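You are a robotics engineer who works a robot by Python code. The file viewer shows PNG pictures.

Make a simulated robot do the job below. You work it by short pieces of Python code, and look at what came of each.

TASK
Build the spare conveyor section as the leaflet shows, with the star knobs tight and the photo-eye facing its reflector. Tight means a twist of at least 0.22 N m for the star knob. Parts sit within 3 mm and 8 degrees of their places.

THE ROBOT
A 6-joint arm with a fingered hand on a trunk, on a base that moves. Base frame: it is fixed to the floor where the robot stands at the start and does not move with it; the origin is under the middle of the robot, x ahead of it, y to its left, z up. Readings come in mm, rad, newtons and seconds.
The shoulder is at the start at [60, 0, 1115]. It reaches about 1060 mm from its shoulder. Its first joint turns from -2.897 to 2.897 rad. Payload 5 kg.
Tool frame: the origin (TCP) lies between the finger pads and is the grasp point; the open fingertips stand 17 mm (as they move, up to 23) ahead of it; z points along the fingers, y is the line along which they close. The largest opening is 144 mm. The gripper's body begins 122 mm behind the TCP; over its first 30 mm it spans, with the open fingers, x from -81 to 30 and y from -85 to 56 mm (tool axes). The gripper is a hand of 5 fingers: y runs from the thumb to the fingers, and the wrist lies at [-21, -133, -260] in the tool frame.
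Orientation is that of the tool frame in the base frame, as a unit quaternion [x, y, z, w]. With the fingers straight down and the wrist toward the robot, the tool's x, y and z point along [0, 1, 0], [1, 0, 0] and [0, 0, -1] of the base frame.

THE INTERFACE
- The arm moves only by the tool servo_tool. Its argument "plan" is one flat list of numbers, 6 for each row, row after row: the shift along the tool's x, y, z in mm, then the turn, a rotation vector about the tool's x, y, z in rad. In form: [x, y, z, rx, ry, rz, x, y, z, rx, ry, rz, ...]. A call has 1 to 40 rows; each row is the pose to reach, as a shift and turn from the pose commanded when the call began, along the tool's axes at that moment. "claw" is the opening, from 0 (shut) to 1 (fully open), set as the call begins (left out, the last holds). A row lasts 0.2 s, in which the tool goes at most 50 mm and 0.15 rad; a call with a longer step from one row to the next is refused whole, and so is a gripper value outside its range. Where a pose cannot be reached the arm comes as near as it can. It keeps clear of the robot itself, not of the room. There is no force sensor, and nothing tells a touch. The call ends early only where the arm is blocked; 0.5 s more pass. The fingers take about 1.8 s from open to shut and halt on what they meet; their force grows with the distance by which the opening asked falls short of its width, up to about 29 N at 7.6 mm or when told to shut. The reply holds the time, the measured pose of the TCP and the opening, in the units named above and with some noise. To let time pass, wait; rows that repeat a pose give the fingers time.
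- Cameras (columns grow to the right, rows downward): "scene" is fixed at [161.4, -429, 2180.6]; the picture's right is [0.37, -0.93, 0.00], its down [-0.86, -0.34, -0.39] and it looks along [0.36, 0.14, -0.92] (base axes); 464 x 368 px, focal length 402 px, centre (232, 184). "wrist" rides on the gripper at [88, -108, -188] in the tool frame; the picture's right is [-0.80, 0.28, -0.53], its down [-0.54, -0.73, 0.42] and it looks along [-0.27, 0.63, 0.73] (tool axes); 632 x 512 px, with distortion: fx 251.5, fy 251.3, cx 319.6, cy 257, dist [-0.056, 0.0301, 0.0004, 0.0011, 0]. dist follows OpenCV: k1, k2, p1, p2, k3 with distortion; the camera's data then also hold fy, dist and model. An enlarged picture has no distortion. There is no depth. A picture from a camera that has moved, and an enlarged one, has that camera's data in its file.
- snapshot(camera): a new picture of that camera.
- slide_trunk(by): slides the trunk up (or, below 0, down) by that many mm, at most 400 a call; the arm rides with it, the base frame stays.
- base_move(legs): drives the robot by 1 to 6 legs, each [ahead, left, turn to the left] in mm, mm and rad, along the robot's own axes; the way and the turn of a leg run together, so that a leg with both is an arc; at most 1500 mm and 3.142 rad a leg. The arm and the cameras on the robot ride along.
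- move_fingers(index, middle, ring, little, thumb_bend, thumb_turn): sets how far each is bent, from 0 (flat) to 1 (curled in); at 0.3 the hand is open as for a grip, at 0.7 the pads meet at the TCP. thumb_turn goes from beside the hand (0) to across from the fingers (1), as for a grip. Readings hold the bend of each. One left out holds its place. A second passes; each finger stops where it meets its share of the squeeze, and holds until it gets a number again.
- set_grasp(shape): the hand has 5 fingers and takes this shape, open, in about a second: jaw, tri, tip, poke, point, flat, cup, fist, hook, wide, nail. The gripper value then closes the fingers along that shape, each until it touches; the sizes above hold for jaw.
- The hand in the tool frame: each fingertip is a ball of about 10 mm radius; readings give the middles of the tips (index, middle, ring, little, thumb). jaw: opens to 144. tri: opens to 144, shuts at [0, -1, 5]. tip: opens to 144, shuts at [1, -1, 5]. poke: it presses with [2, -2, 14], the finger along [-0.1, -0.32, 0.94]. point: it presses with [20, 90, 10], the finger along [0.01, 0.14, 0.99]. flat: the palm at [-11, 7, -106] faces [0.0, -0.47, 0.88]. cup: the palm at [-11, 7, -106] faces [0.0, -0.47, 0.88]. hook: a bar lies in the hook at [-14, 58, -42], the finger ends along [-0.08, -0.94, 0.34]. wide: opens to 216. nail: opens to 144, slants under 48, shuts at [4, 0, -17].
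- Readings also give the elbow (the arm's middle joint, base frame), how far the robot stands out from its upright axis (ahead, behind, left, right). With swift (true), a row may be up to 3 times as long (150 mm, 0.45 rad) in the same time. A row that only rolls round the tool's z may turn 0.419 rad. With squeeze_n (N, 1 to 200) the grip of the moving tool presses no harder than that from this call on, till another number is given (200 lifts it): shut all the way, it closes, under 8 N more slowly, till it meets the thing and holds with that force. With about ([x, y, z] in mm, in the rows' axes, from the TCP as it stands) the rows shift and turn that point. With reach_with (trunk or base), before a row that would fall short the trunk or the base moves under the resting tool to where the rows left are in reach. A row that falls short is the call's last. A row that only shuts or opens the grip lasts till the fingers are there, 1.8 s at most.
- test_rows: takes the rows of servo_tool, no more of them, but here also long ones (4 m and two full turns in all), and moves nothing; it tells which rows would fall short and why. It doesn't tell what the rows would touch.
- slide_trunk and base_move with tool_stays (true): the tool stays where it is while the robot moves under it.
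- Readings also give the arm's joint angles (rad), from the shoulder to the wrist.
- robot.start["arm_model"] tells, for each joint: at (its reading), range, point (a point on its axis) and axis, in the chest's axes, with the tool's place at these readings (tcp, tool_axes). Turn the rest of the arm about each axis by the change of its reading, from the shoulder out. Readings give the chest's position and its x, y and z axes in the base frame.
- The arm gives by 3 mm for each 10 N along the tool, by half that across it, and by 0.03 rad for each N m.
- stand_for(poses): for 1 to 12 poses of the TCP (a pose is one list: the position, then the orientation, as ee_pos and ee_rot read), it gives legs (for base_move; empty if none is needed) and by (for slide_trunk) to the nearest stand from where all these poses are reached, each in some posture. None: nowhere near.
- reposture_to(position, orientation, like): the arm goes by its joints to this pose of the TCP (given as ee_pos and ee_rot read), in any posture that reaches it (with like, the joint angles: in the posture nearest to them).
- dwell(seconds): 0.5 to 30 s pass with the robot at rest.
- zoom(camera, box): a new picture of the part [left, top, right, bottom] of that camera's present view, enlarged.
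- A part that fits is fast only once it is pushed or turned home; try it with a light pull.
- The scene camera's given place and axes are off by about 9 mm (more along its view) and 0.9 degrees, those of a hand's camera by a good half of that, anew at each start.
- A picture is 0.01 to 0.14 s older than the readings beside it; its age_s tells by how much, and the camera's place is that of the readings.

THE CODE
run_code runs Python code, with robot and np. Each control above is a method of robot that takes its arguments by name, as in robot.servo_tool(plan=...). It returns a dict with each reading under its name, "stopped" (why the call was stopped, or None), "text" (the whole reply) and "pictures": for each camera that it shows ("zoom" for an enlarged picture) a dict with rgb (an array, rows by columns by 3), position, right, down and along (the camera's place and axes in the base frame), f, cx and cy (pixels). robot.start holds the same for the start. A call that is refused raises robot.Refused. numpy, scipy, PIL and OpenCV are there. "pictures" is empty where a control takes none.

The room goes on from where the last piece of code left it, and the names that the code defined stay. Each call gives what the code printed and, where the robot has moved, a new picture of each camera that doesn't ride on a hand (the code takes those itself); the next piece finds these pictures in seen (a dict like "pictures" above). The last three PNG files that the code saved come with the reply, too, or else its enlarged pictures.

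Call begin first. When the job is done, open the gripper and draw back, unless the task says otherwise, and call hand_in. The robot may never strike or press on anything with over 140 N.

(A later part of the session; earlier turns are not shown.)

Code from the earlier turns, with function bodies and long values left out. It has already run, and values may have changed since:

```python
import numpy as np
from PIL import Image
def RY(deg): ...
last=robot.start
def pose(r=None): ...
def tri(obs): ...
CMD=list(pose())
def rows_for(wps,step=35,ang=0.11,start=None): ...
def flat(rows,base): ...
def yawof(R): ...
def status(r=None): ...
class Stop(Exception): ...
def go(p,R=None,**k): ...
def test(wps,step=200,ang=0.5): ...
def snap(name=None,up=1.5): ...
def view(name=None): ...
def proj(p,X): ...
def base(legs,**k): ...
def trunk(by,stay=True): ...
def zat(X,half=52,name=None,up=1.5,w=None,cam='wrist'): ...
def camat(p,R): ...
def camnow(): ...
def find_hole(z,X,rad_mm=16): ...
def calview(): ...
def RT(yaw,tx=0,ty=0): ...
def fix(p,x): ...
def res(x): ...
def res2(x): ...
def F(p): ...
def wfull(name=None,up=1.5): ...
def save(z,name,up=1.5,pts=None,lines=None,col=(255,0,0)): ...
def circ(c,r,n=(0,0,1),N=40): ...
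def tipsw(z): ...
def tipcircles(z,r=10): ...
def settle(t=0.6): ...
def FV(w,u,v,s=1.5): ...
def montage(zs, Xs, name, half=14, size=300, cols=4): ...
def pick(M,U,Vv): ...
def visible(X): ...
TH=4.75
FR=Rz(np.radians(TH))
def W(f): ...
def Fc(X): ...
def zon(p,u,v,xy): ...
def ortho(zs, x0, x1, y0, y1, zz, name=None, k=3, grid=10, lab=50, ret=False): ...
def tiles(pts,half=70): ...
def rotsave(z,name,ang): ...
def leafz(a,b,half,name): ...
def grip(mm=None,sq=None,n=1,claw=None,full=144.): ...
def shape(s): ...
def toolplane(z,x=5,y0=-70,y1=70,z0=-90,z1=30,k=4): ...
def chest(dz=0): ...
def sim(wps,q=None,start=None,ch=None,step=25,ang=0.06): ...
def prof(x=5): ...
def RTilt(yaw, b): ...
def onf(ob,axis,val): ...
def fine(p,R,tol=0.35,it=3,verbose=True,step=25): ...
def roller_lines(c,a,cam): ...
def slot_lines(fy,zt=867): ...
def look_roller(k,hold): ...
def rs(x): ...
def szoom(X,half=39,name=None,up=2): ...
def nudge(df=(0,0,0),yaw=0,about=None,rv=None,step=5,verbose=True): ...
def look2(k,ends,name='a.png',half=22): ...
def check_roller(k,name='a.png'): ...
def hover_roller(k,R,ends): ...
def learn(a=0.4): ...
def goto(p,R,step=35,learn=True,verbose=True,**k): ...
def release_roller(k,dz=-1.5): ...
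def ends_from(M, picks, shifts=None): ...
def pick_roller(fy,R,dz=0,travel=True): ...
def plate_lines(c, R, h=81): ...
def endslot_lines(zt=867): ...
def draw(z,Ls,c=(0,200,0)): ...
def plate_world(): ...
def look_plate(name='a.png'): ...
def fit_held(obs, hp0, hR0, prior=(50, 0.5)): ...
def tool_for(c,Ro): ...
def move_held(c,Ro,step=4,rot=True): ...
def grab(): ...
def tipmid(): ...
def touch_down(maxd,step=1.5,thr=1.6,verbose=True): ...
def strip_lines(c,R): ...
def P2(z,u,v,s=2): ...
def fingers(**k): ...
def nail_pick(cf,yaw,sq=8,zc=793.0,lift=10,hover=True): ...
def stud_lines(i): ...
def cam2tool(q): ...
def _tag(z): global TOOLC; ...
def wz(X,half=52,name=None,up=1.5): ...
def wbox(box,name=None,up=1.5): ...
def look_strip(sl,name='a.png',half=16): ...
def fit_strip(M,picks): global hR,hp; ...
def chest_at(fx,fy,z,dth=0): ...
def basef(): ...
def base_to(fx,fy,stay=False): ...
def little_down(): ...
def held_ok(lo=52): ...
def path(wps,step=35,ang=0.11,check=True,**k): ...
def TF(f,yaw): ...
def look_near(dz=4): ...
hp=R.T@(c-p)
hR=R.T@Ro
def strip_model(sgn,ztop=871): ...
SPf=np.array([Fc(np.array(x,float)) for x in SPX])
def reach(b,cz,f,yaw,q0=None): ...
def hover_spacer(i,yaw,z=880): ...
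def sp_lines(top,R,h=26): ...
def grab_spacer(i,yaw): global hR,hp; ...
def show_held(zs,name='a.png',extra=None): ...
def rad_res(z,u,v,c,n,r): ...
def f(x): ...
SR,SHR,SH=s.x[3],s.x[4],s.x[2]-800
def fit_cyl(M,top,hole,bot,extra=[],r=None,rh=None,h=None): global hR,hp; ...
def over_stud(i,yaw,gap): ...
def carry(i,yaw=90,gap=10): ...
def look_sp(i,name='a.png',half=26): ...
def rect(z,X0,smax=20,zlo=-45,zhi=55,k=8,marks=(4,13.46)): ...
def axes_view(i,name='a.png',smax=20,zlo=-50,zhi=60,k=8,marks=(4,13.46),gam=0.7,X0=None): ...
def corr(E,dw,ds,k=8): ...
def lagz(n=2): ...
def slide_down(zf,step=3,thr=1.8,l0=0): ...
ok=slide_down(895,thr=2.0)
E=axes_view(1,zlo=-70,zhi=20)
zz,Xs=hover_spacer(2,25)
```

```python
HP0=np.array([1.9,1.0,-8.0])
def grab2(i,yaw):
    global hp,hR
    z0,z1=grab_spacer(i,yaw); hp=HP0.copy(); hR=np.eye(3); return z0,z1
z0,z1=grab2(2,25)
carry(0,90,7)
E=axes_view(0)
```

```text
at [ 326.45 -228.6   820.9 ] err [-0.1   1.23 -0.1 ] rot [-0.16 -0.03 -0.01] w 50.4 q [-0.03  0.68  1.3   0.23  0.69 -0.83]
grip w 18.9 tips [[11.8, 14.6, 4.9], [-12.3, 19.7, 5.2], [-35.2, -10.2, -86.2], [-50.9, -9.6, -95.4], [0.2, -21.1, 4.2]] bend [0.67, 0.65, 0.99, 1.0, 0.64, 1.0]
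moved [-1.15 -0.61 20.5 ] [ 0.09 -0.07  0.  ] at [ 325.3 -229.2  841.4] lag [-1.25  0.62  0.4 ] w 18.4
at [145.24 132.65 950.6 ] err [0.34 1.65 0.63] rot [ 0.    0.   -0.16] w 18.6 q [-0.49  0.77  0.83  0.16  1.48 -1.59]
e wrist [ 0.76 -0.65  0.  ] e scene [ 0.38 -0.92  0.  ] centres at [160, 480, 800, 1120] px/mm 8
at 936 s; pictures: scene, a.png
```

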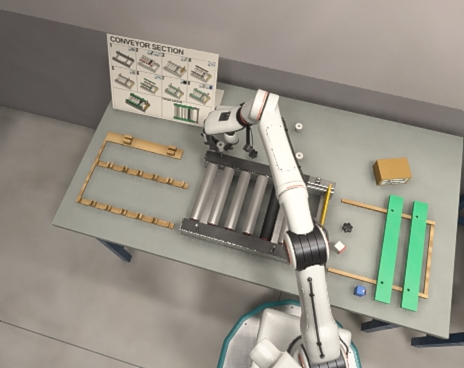

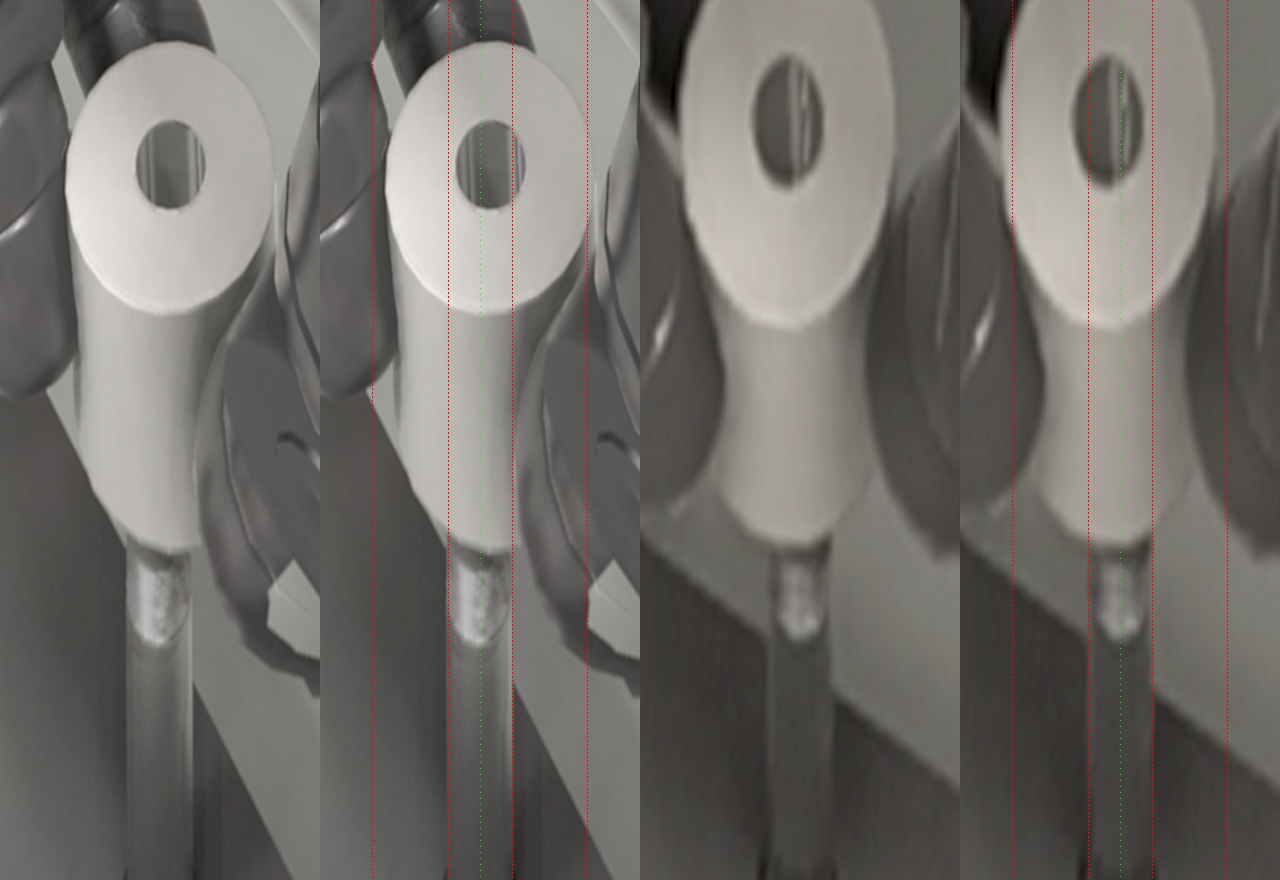

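```python
def fix_sp(E,wt,wb,wst,st,sb,sst,dz=0,tilt=True,k=8):
    t=np.linalg.solve(E,np.array([wt-wst,st-sst])/k); b=np.linalg.solve(E,np.array([wb-wst,sb-sst])/k)
    d=(b-t)/SH; print('top',t,'bottom',b,'tilt',np.degrees(d))
    c=plate_world()[0]
    if tilt: nudge([-t[0],-t[1],dz],rv=np.degrees([-d[1],d[0],0]),about=c,step=3)
    else: nudge([-b[0],-b[1],dz],step=3)
fix_sp(E,170.5,184,159.5,787.5,795,800)
print(last['fingertips'])
E=axes_view(0)
```

```text
top [4.97 3.74] bottom [7.05 3.58] tilt [ 4.3  -0.33]
moved [-5.79 -3.23  0.4 ] [0.31 4.58 0.23] at [139.46 129.42 951.  ] lag [0.03 1.45 0.89] w 18.6
[[12.4, 15.3, 5.5], [-13.3, 20.5, 4.9], [-36.0, -6.7, -92.7], [-53.3, -7.5, -100.0], [-0.5, -20.3, 4.3]]
e wrist [ 0.81 -0.59  0.  ] e scene [ 0.38 -0.92  0.  ] centres at [160, 480, 800, 1120] px/mm 8
at 937 s; pictures: scene, a.png
```

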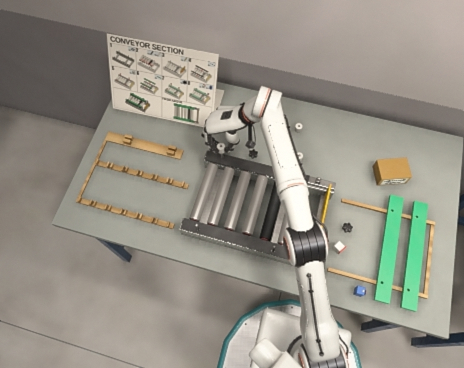

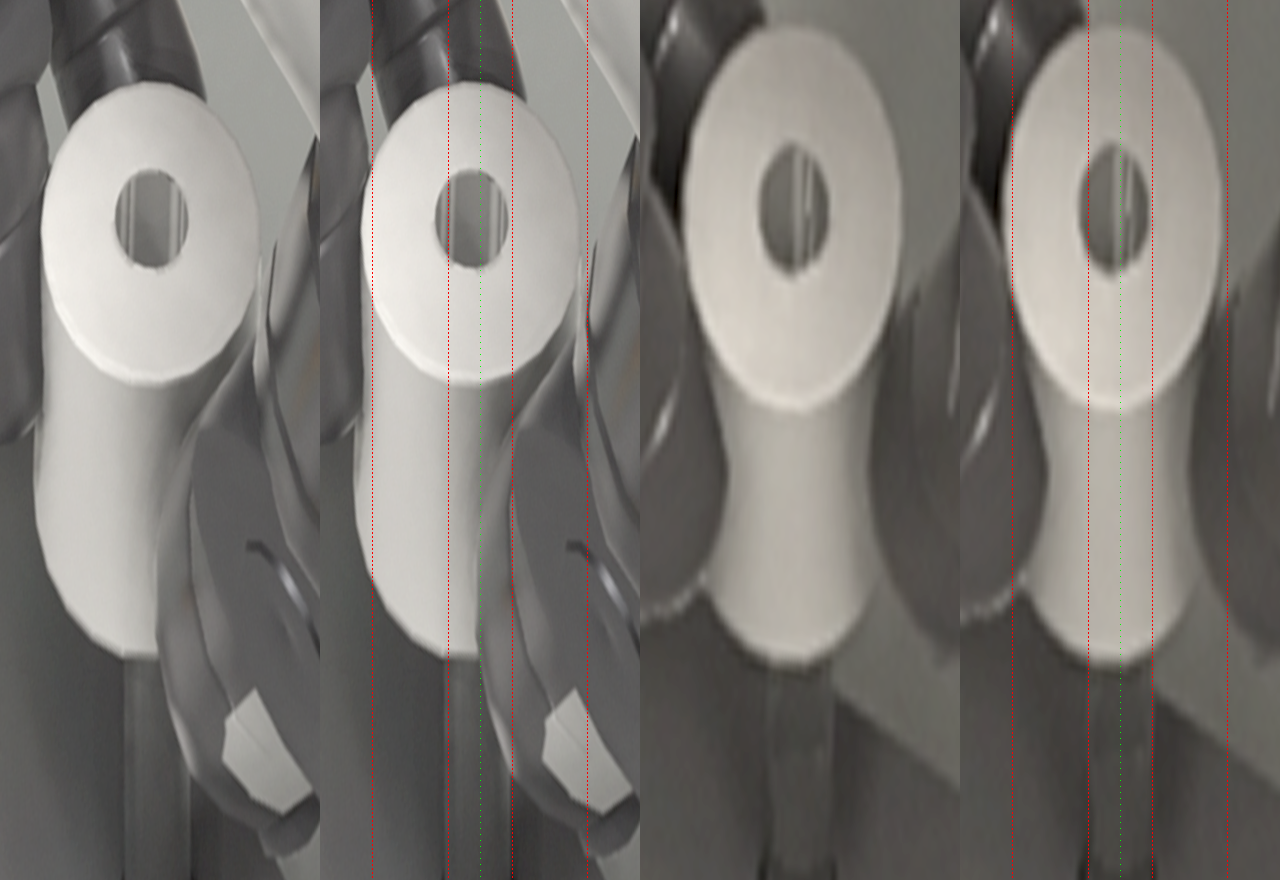

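```python
fix_sp(E,151,143,157,793.5,790.5,800,dz=-2)
print(last['fingertips'])
E=axes_view(0)
```

```text
top [-0.41  0.71] bottom [-1.76  0.56] tilt [-2.8  -0.31]
moved [ 0.27 -2.73 -2.2 ] [ 0.11 -2.99 -0.02] at [139.73 126.68 948.8 ] lag [-0.55 -0.62  0.63] w 18.2
[[12.4, 15.3, 5.5], [-12.0, 18.8, 5.1], [-36.0, -6.7, -92.7], [-53.3, -7.5, -100.0], [0.1, -21.3, 4.7]]
e wrist [ 0.78 -0.63  0.  ] e scene [ 0.38 -0.92  0.  ] centres at [160, 480, 800, 1120] px/mm 8
at 938 s; pictures: scene, a.png
```

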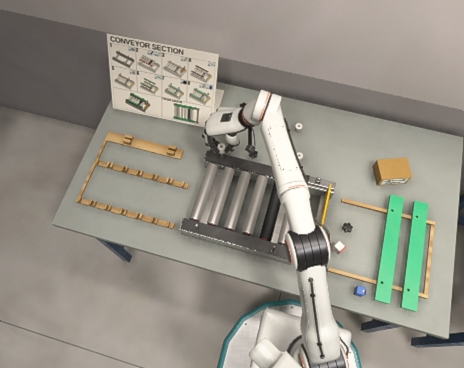

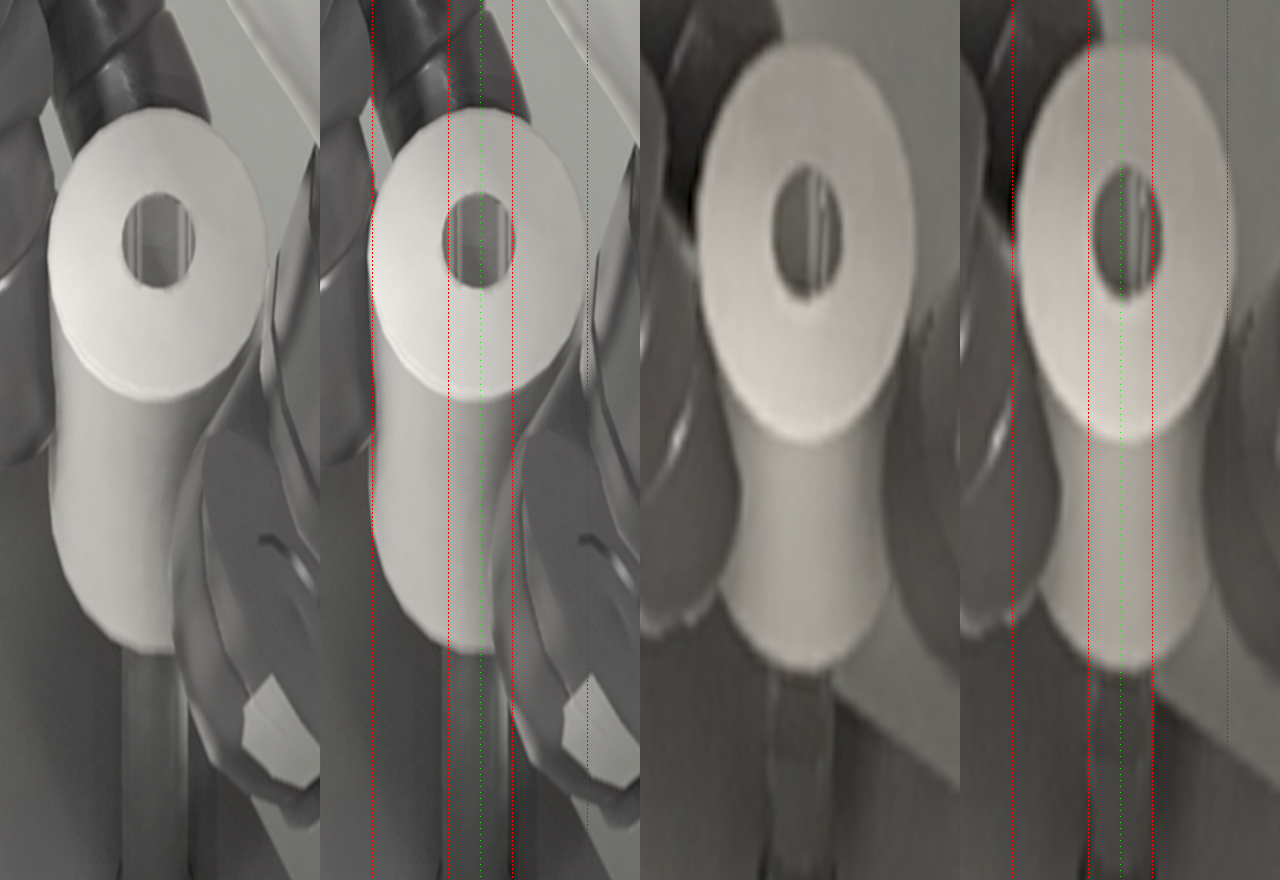

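```python
def peck_down(zf,thr=2.0,offs=((0.6,0),(-0.6,0),(0,0.6),(0,-0.6),(0.6,0.6),(-0.6,-0.6),(0.6,-0.6),(-0.6,0.6))):
    cur=np.zeros(2)
    if slide_down(zf,thr=thr): return True
    zc=CMD[0][2]
    if zc<zf+8: return True
    for o in offs:
        nudge([0,0,4],step=4,verbose=False); d=np.array(o)-cur; cur=np.array(o); nudge([d[0],d[1],0],verbose=False)
        print('try',o)
        if slide_down(zf,step=2.5,thr=thr) or CMD[0][2]<zf+8: return True
        if CMD[0][2]<zc-6: zc=CMD[0][2]
    nudge([0,0,4],step=4,verbose=False); return False
nudge([0.1,0.6,0])
ok=peck_down(893);print(ok)
E=axes_view(0,zlo=-70,zhi=30)
```

```text
moved [ 1.25  1.7  -0.2 ] [0. 0. 0.] at [140.98 128.39 948.6 ] lag [0.6  0.48 0.43] w 18.2
z 945.2 [-0.66 -0.12 -0.37]; z 942.2 [-0.28  0.75 -0.77]; z 939.2 [0.06 1.23 0.63]; z 936.2 [-0.42  1.57 -0.27]; z 933.2 [-0.81  0.5  -0.77]; z 930.2 [0.16 1.22 0.43]; z 927.2 [-0.47 -0.33  0.93]; z 924.2 [-0.66  0.99  1.13]; z 921.2 [-0.39 -0.54 -0.57]; z 918.2 [-1.11  0.42 -0.77]; z 915.2 [-0.78  0.79 -0.17]; z 912.2 [-1.34  0.04 -1.67]; z 909.2 [-0.65  1.18 -0.27]; z 906.2 [ 1.22  0.73 -0.77]; z 903.2 [ 0.85 -0.14  0.73]; z 900.2 [0.42 0.7  0.13]; z 897.2 [-0.52  0.27  0.43]; z 894.2 [-0.55  1.18  0.83]; z 893.0 [-1.19  1.53  1.9 ]; 
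True
e wrist [ 0.78 -0.63  0.  ] e scene [ 0.38 -0.92  0.  ] centres at [160, 480, 800, 1120] px/mm 8
at 961 s; pictures: scene, a.png
```

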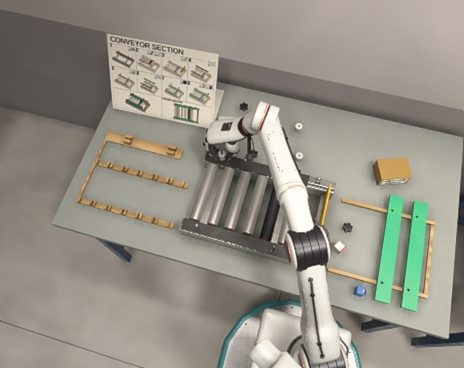

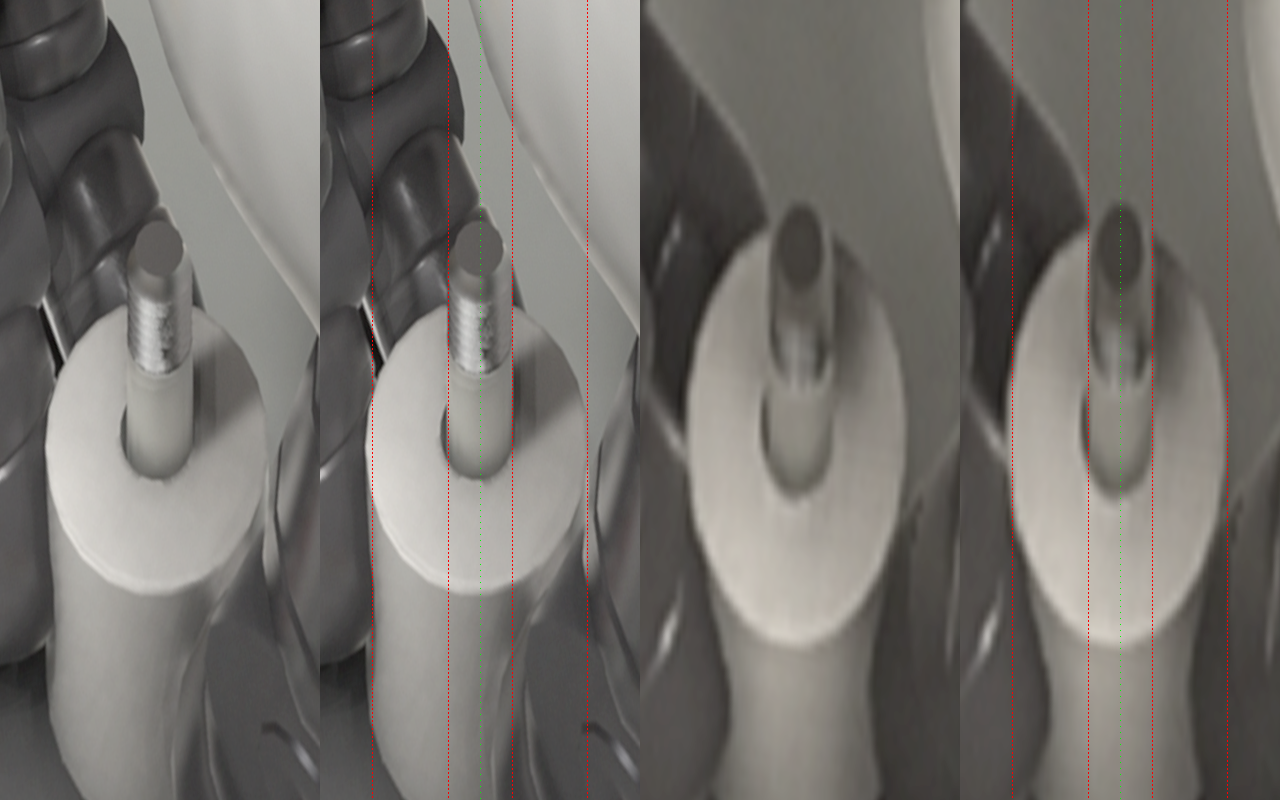

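```python
def release_up(w=50,h=60):
    grip(w,sq=12,n=2); go(CMD[0]+[0,0,h],CMD[1],step=20,verbose=False)
def circum(n=3):
    T=[]
    for k in range(n): T.append(np.array(last['fingertips'])); settle(0.5)
    t=np.mean(T,0)[[0,1,4],:2]; A=2*(t[0]-t[1:]); b=(t[0]**2).sum()-(t[1:]**2).sum(1); c=np.linalg.solve(A,b); print('circum',c,np.linalg.norm(t[0]-c)); return c
def fetch(i,stud,yaw=25,yaw2=90):
    global hp,hR
    f=SPf[i]; p0=pose()[0]
    path([(np.r_[p0[:2],max(p0[2],985)],CMD[1]),(W([f[0],f[1],985]),RY(TH+yaw))],verbose=False)
    goto(W([f[0],f[1],860]),RY(TH+yaw))
    z0,z1=grab_spacer(i,yaw); c=circum(); hp=np.r_[c+[1,0],-8]; hR=np.eye(3)
    carry(stud,yaw2,7); return z1
release_up()
z1=fetch(1,2,yaw=20,yaw2=105)
E=axes_view(2)
```

```text
grip w 50.2 tips [[12.5, 34.7, 5.7], [-12.0, 34.7, 5.1], [-35.0, -10.0, -78.2], [-51.7, -10.8, -88.2], [0.7, -36.9, 4.3]] bend [0.56, 0.56, 0.95, 0.96, 0.55, 1.0]
at [ 374.95 -104.99  859.1 ] err [-1.15  2.02 -0.9 ] rot [0.05 0.25 0.32] w 50.2 q [-0.22  0.87  0.87 -0.13  0.88 -0.39]
at [ 375.05 -106.2   819.2 ] err [-0.49  1.02 -1.8 ] rot [0.05 0.25 0.32] w 50.2 q [-0.21  0.9   0.93 -0.09  0.79 -0.38]
grip w 17.6 tips [[11.6, 12.3, 5.6], [-12.6, 16.2, 5.0], [-35.3, -10.7, -87.0], [-51.1, -10.0, -96.1], [-0.5, -23.0, 4.4]] bend [0.68, 0.67, 0.99, 1.0, 0.63, 1.0]
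moved [ 1.94 -0.86 22.2 ] [0. 0. 0.] at [ 376.99 -107.07  841.5 ] lag [1.45 0.15 0.5 ] w 16.2
circum [-1.96 -2.66] 21.061817760732183
at [-144.58  133.55  950.3 ] err [ 0.24 -0.47  0.33] rot [-0.1  -0.12 -0.05] w 15.3 q [-0.78  0.14  1.75  0.34  1.17 -1.65]
e wrist [ 0.89 -0.45  0.  ] e scene [ 0.61 -0.79  0.  ] centres at [160, 480, 800, 1120] px/mm 8
at 983 s; pictures: scene, a.png
```

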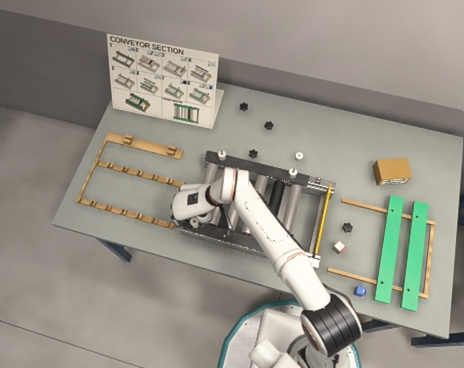

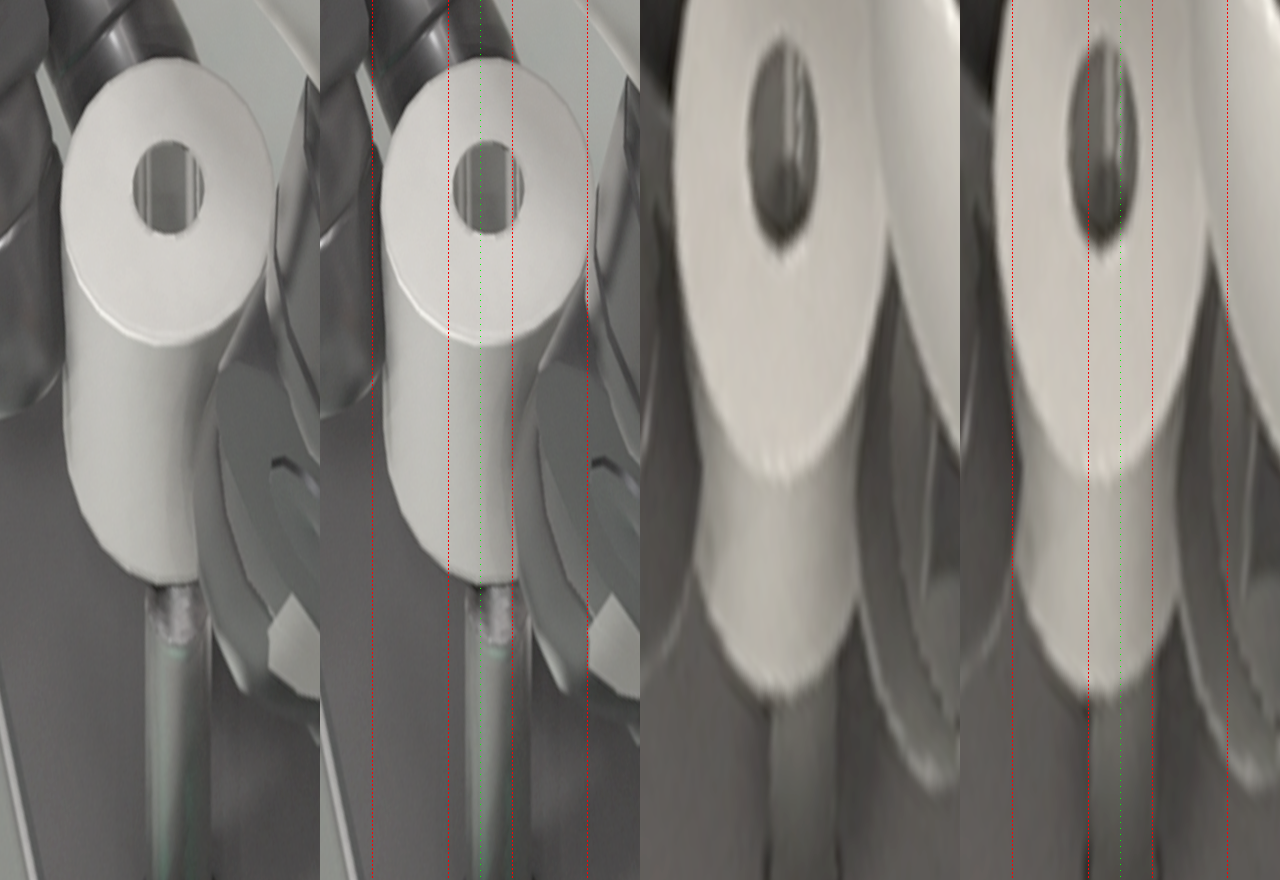

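```python
nudge([-0.7,-3.7,-2],step=3)
E=axes_view(2)
```

```text
moved [ 0.39 -3.75 -2.  ] [0. 0. 0.] at [-144.19  129.81  948.3 ] lag [ 1.23 -0.33  0.2 ] w 15.3
e wrist [ 0.89 -0.45  0.  ] e scene [ 0.61 -0.79  0.  ] centres at [160, 480, 800, 1120] px/mm 8
at 984 s; pictures: scene, a.png
```

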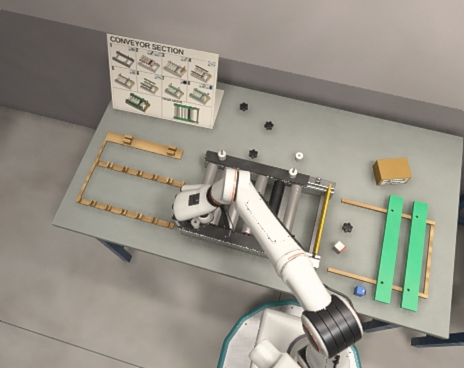

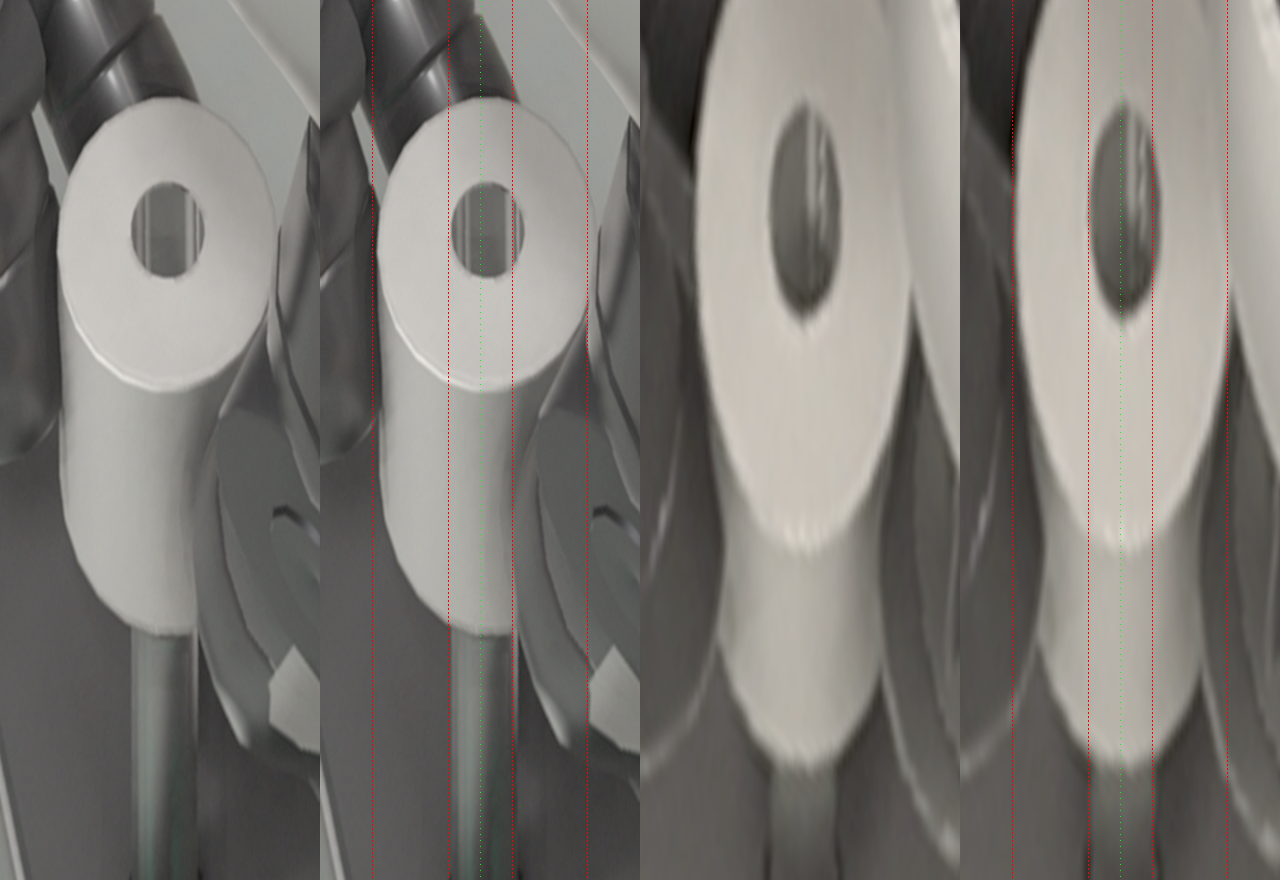

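```python
nudge([-0.6,-0.3,0],step=3)
ok=peck_down(893);print(ok)
E=axes_view(2,zlo=-70,zhi=30)
```

```text
moved [-1.69  0.14  1.2 ] [0. 0. 0.] at [-145.88  129.95  949.5 ] lag [0.14 0.11 1.4 ] w 15.5
z 945.1 [ 1.41  0.91 -0.2 ]; z 942.1 [1.48 0.5  0.4 ]; z 939.1 [ 1.27  0.42 -0.1 ]; z 936.1 [0.94 0.05 0.6 ]; z 933.1 [-0.16  0.14  1.  ]; z 930.1 [0.68 0.57 0.4 ]; z 927.1 [ 0.5  -0.42 -1.  ]; z 924.1 [0.54 0.08 0.2 ]; z 921.1 [0.17 0.51 0.4 ]; z 918.1 [0.48 0.59 0.3 ]; z 915.1 [-0.03  0.53  0.2 ]; z 912.1 [ 0.75  1.47 -0.4 ]; z 909.1 [0.24 0.11 1.2 ]; z 906.1 [-0.79 -0.21 -0.  ]; z 903.1 [-0.49  0.97 -0.  ]; z 900.1 [-1.26  0.13 -0.6 ]; z 897.1 [-0.48  1.07  0.3 ]; z 894.1 [1.54 1.3  1.1 ]; z 893.0 [1.35 1.42 1.7 ]; 
True
e wrist [ 0.89 -0.46  0.  ] e scene [ 0.61 -0.79  0.  ] centres at [160, 480, 800, 1120] px/mm 8
at 1006 s; pictures: scene, a.png
```

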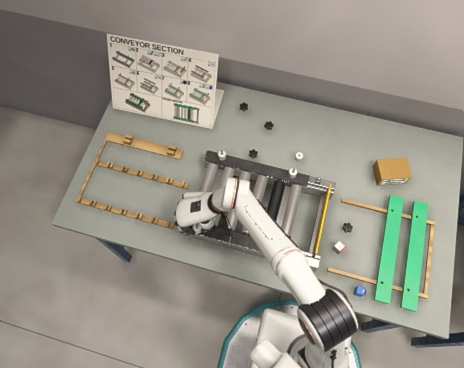

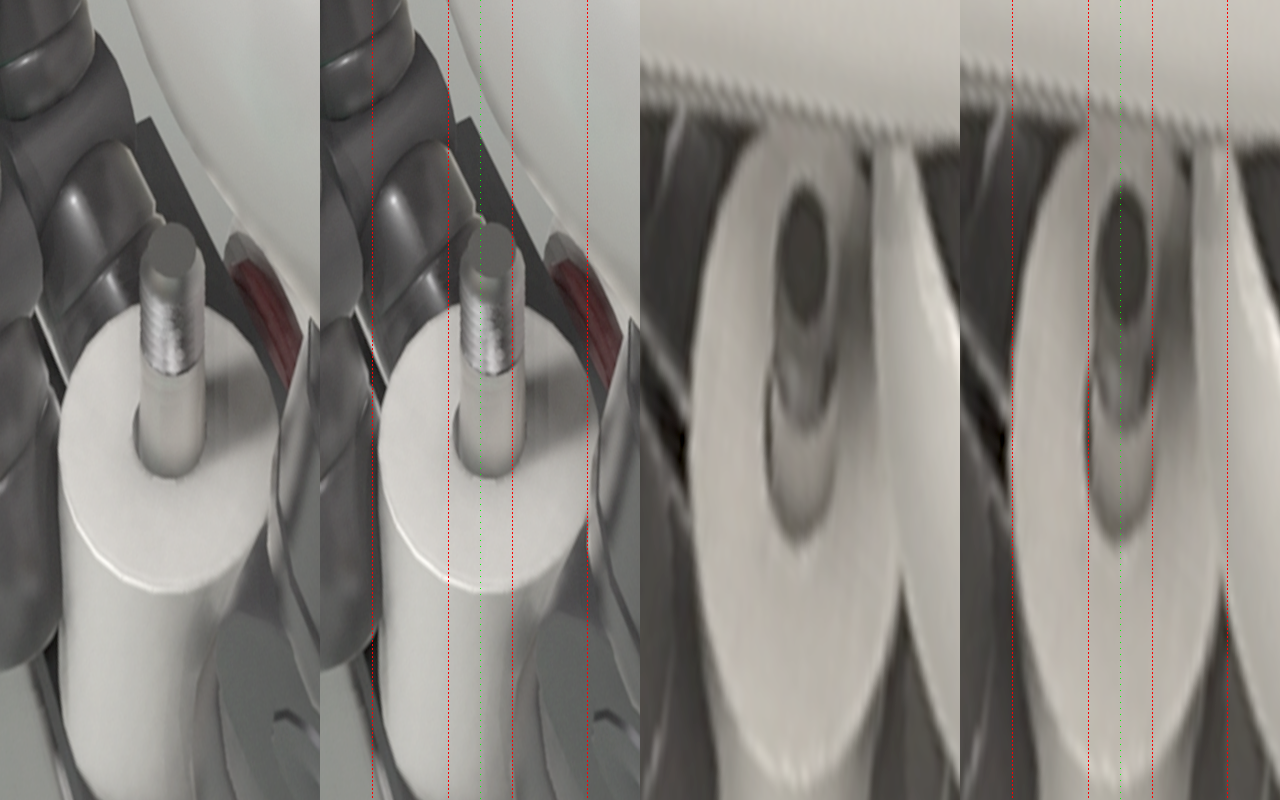

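```python
release_up()
z1=fetch(0,3,yaw=33,yaw2=95)
E=axes_view(3)
```

```text
grip w 50.6 tips [[11.8, 35.0, 5.1], [-12.4, 34.7, 5.9], [-35.3, -10.2, -78.9], [-51.9, -12.6, -87.8], [0.1, -35.6, 4.0]] bend [0.56, 0.56, 0.95, 0.96, 0.56, 1.0]
at [ 252.1  -136.73  860.6 ] err [1.32 0.21 0.6 ] rot [0.12 0.2  0.2 ] w 50.6 q [-0.17  0.49  1.49  0.26  0.68 -0.86]
at [ 250.31 -137.78  820.6 ] err [ 0.03 -0.51 -0.4 ] rot [0.12 0.2  0.2 ] w 50.6 q [-0.17  0.53  1.54  0.34  0.6  -0.91]
grip w 17.0 tips [[11.6, 15.9, 5.7], [-12.5, 17.3, 6.4], [-34.7, -10.1, -81.8], [-50.7, -10.5, -91.1], [-0.2, -22.0, 4.4]] bend [0.66, 0.66, 0.97, 0.98, 0.64, 1.0]
moved [ 0.9  -0.07 20.2 ] [0. 0. 0.] at [ 251.21 -137.86  840.7 ] lag [ 0.92 -0.59 -0.3 ] w 16.6
circum [-0.58 -1.24] 20.768079262054425
at [-142.   -128.86  949.1 ] err [ 0.39  0.57 -0.87] rot [0.23 0.   0.01] w 17.9 q [-0.22 -0.31  2.21  0.28  1.44 -2.07]
e wrist [ 0.81 -0.59  0.  ] e scene [-0.02 -1.    0.  ] centres at [160, 480, 800, 1120] px/mm 8
at 1028 s; pictures: scene, a.png
```

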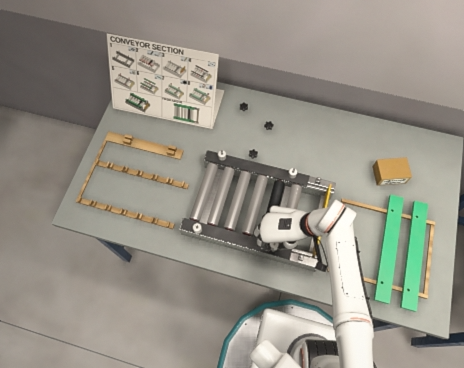

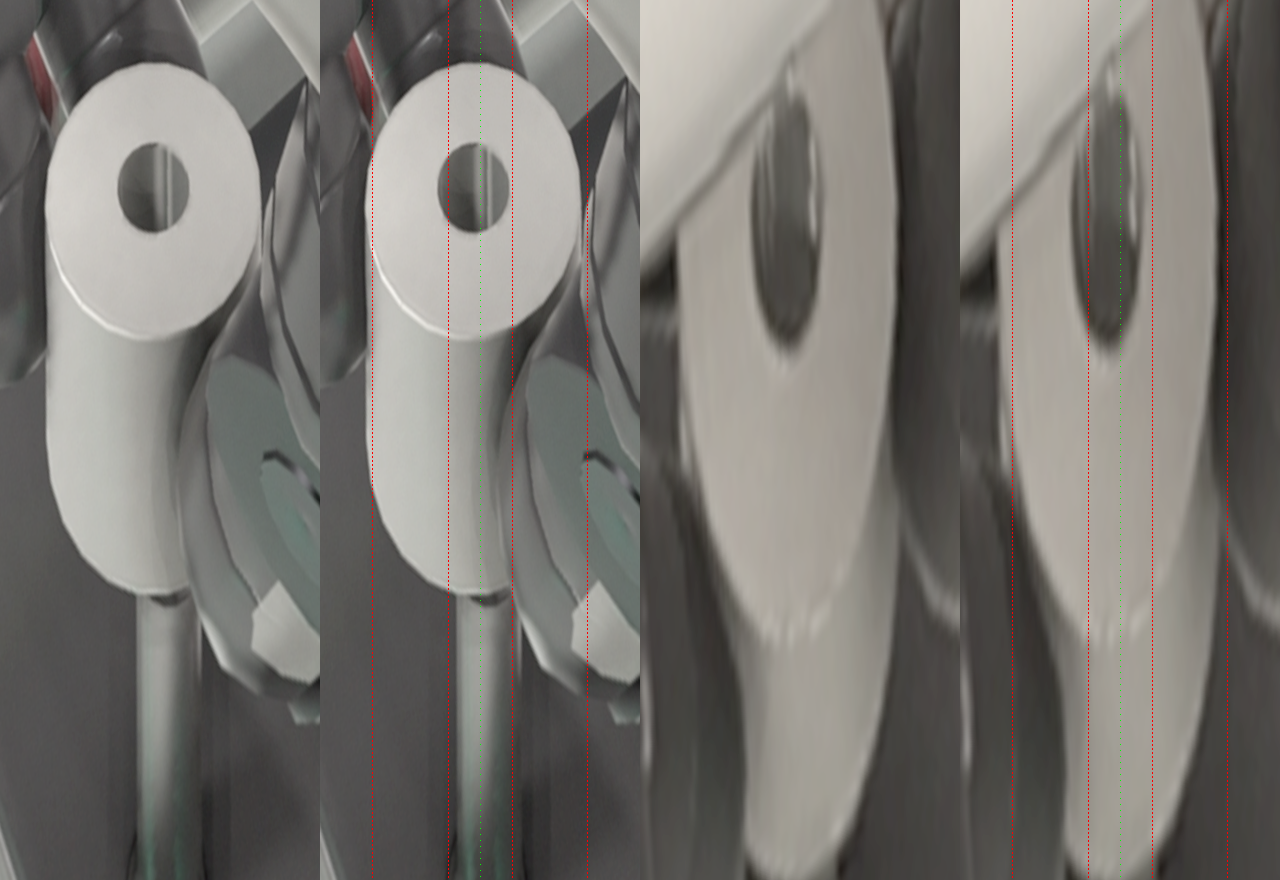

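```python
nudge(corr(E,-15,-15)+[0,0,-2],step=3)
E=axes_view(3,zlo=-65,zhi=45)
```

```text
corr [ 0.94 -1.9 ]
moved [ 0.9  -1.28 -1.7 ] [-0.11 -0.   -0.  ] at [-141.1  -130.14  947.4 ] lag [ 0.2   0.96 -0.22] w 17.9
e wrist [ 0.82 -0.58  0.  ] e scene [-0.02 -1.    0.  ] centres at [160, 480, 800, 1120] px/mm 8
at 1029 s; pictures: scene, a.png
```

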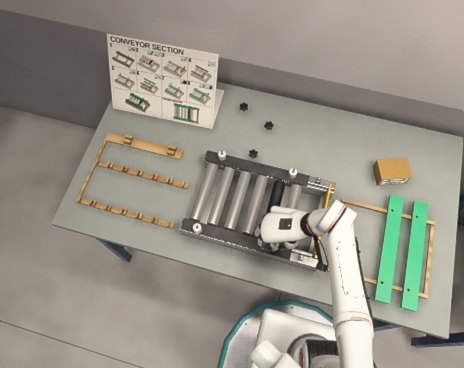

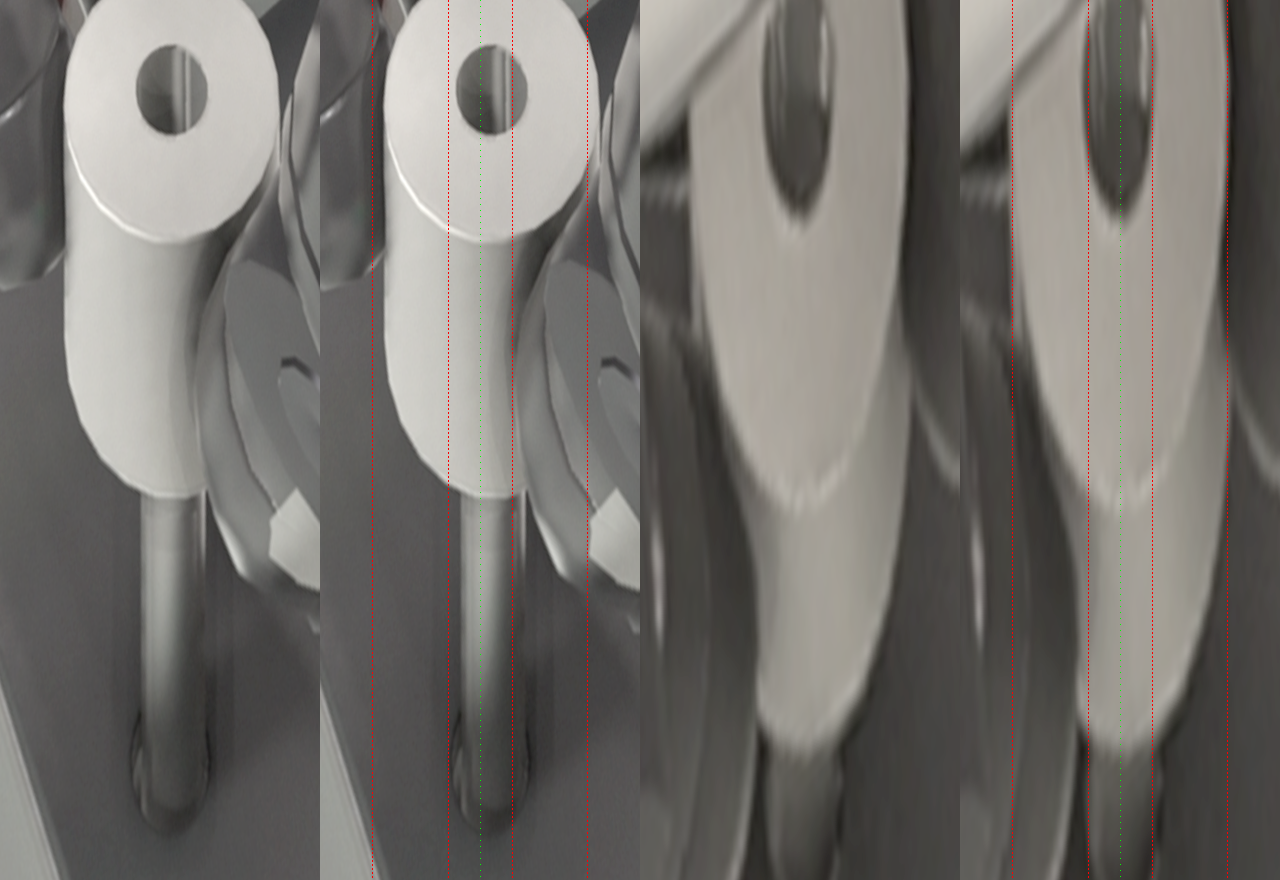

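```python
nudge(corr(E,-1,-2),step=3)
ok=peck_down(893);print(ok)
E=axes_view(3,zlo=-70,zhi=30)
```

```text
corr [-0.02 -0.25]
moved [-0.1   0.01  0.  ] [0. 0. 0.] at [-141.2  -130.13  947.4 ] lag [ 0.12  1.22 -0.22] w 17.9
z 944.6 [-1.37  0.24 -0.12]; z 941.6 [ 0.43  0.19 -0.32]; z 938.6 [-0.73  0.69  0.18]; z 935.6 [-0.13  1.84 -0.42]; z 932.6 [0.19 0.91 0.28]; z 929.6 [-0.59 -0.13 -0.72]; z 926.6 [-0.29  1.15 -1.32]; z 923.6 [-0.83  0.69 -1.42]; z 920.6 [-0.51  0.87 -0.42]; z 917.6 [-0.06  0.33 -0.92]; z 914.6 [-0.94  0.5  -0.42]; z 911.6 [-0.35  0.45 -0.92]; z 908.6 [-0.31  0.85 -1.02]; z 905.6 [-0.51  0.87 -0.12]; z 902.6 [-2.28  0.11 -0.12]; z 899.6 [ 0.64 -0.93  0.08]; z 896.6 [-0.23  0.64 -1.32]; z 893.6 [0.32 1.2  0.28]; z 893.0 [0.43 1.29 0.7 ]; 
True
e wrist [ 0.82 -0.57  0.  ] e scene [-0.02 -1.    0.  ] centres at [160, 480, 800, 1120] px/mm 8
at 1050 s; pictures: scene, a.png
```

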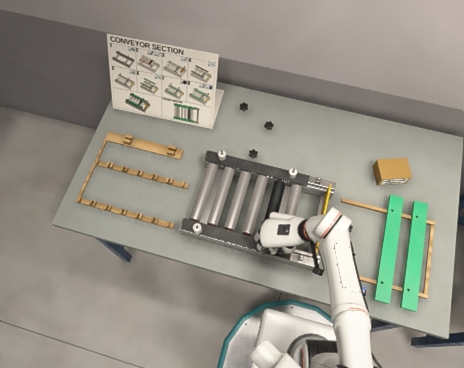

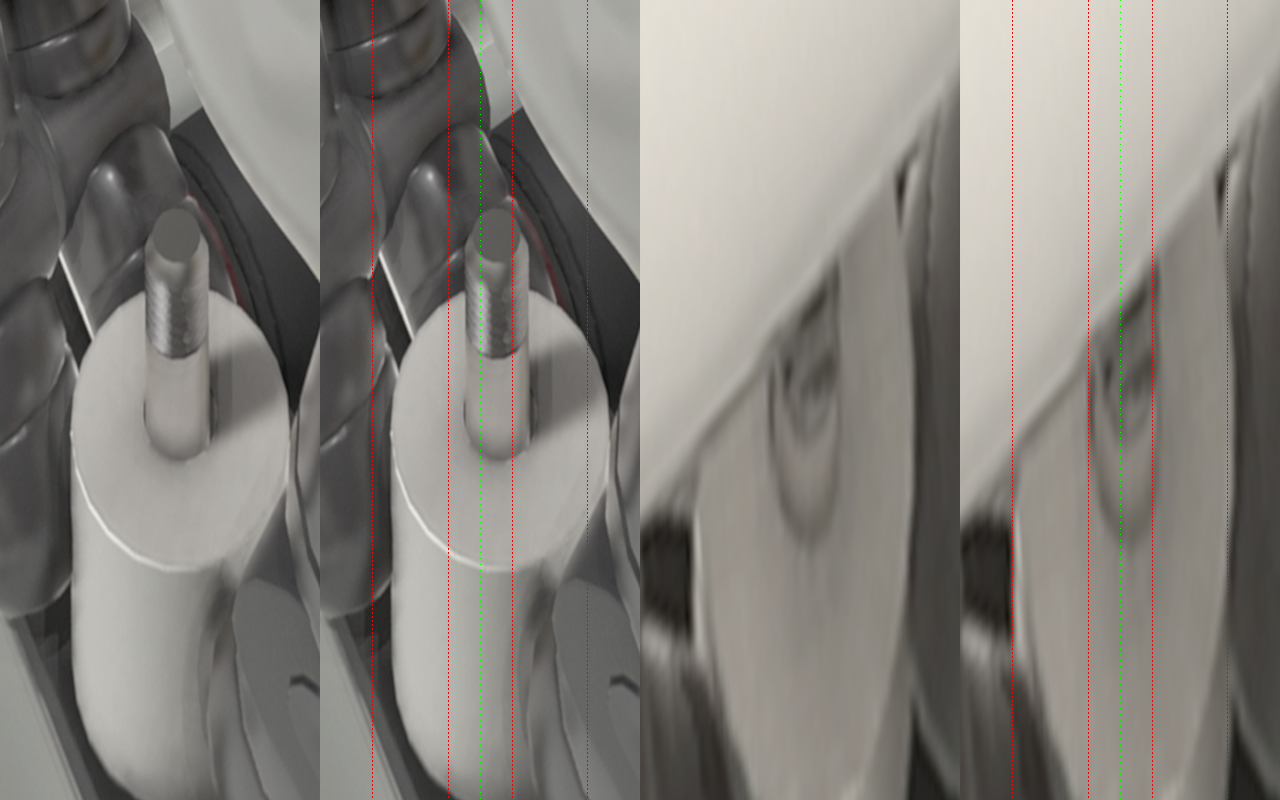

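```python
release_up(h=110)
goto(W([-100,-100,1010]),RY(TH+60))
def scene_tiles(x0,x1,y0,y1,z,half=75):
    zs=[]
    for fx in np.arange(x0+half*0.7,x1+half*0.7,half*1.3):
        for fy in np.arange(y0+half*0.7,y1+half*0.7,half*1.3):
            zs.append(szoom(W([fx,fy,z]),half))
    return zs
zs=scene_tiles(-230,230,-700,-420,830)
ortho(zs,-230,230,-700,-420,830,'a.png',k=2.4)
r=robot.zoom(camera='scene',box=[100,70,220,130]); Image.fromarray(r['pictures']['zoom']['rgb']).resize((1400,int(1400*r['pictures']['zoom']['rgb'].shape[0]/r['pictures']['zoom']['rgb'].shape[1])),Image.BICUBIC).save('b.png')
```

```text
grip w 49.4 tips [[12.0, 34.8, 6.1], [-11.6, 34.9, 6.5], [-35.2, -9.7, -79.0], [-51.1, -12.2, -88.7], [0.7, -35.9, 4.1]] bend [0.56, 0.56, 0.95, 0.96, 0.56, 1.0]
at [ -99.52  -98.28 1009.4 ] err [ 0.48  1.72 -0.6 ] rot [-0.1  -0.33 -0.04] w 49.4 q [-0.37 -0.42  2.15  0.18  1.08 -1.14]
at 1056 s; pictures: scene, a.png, b.png
```

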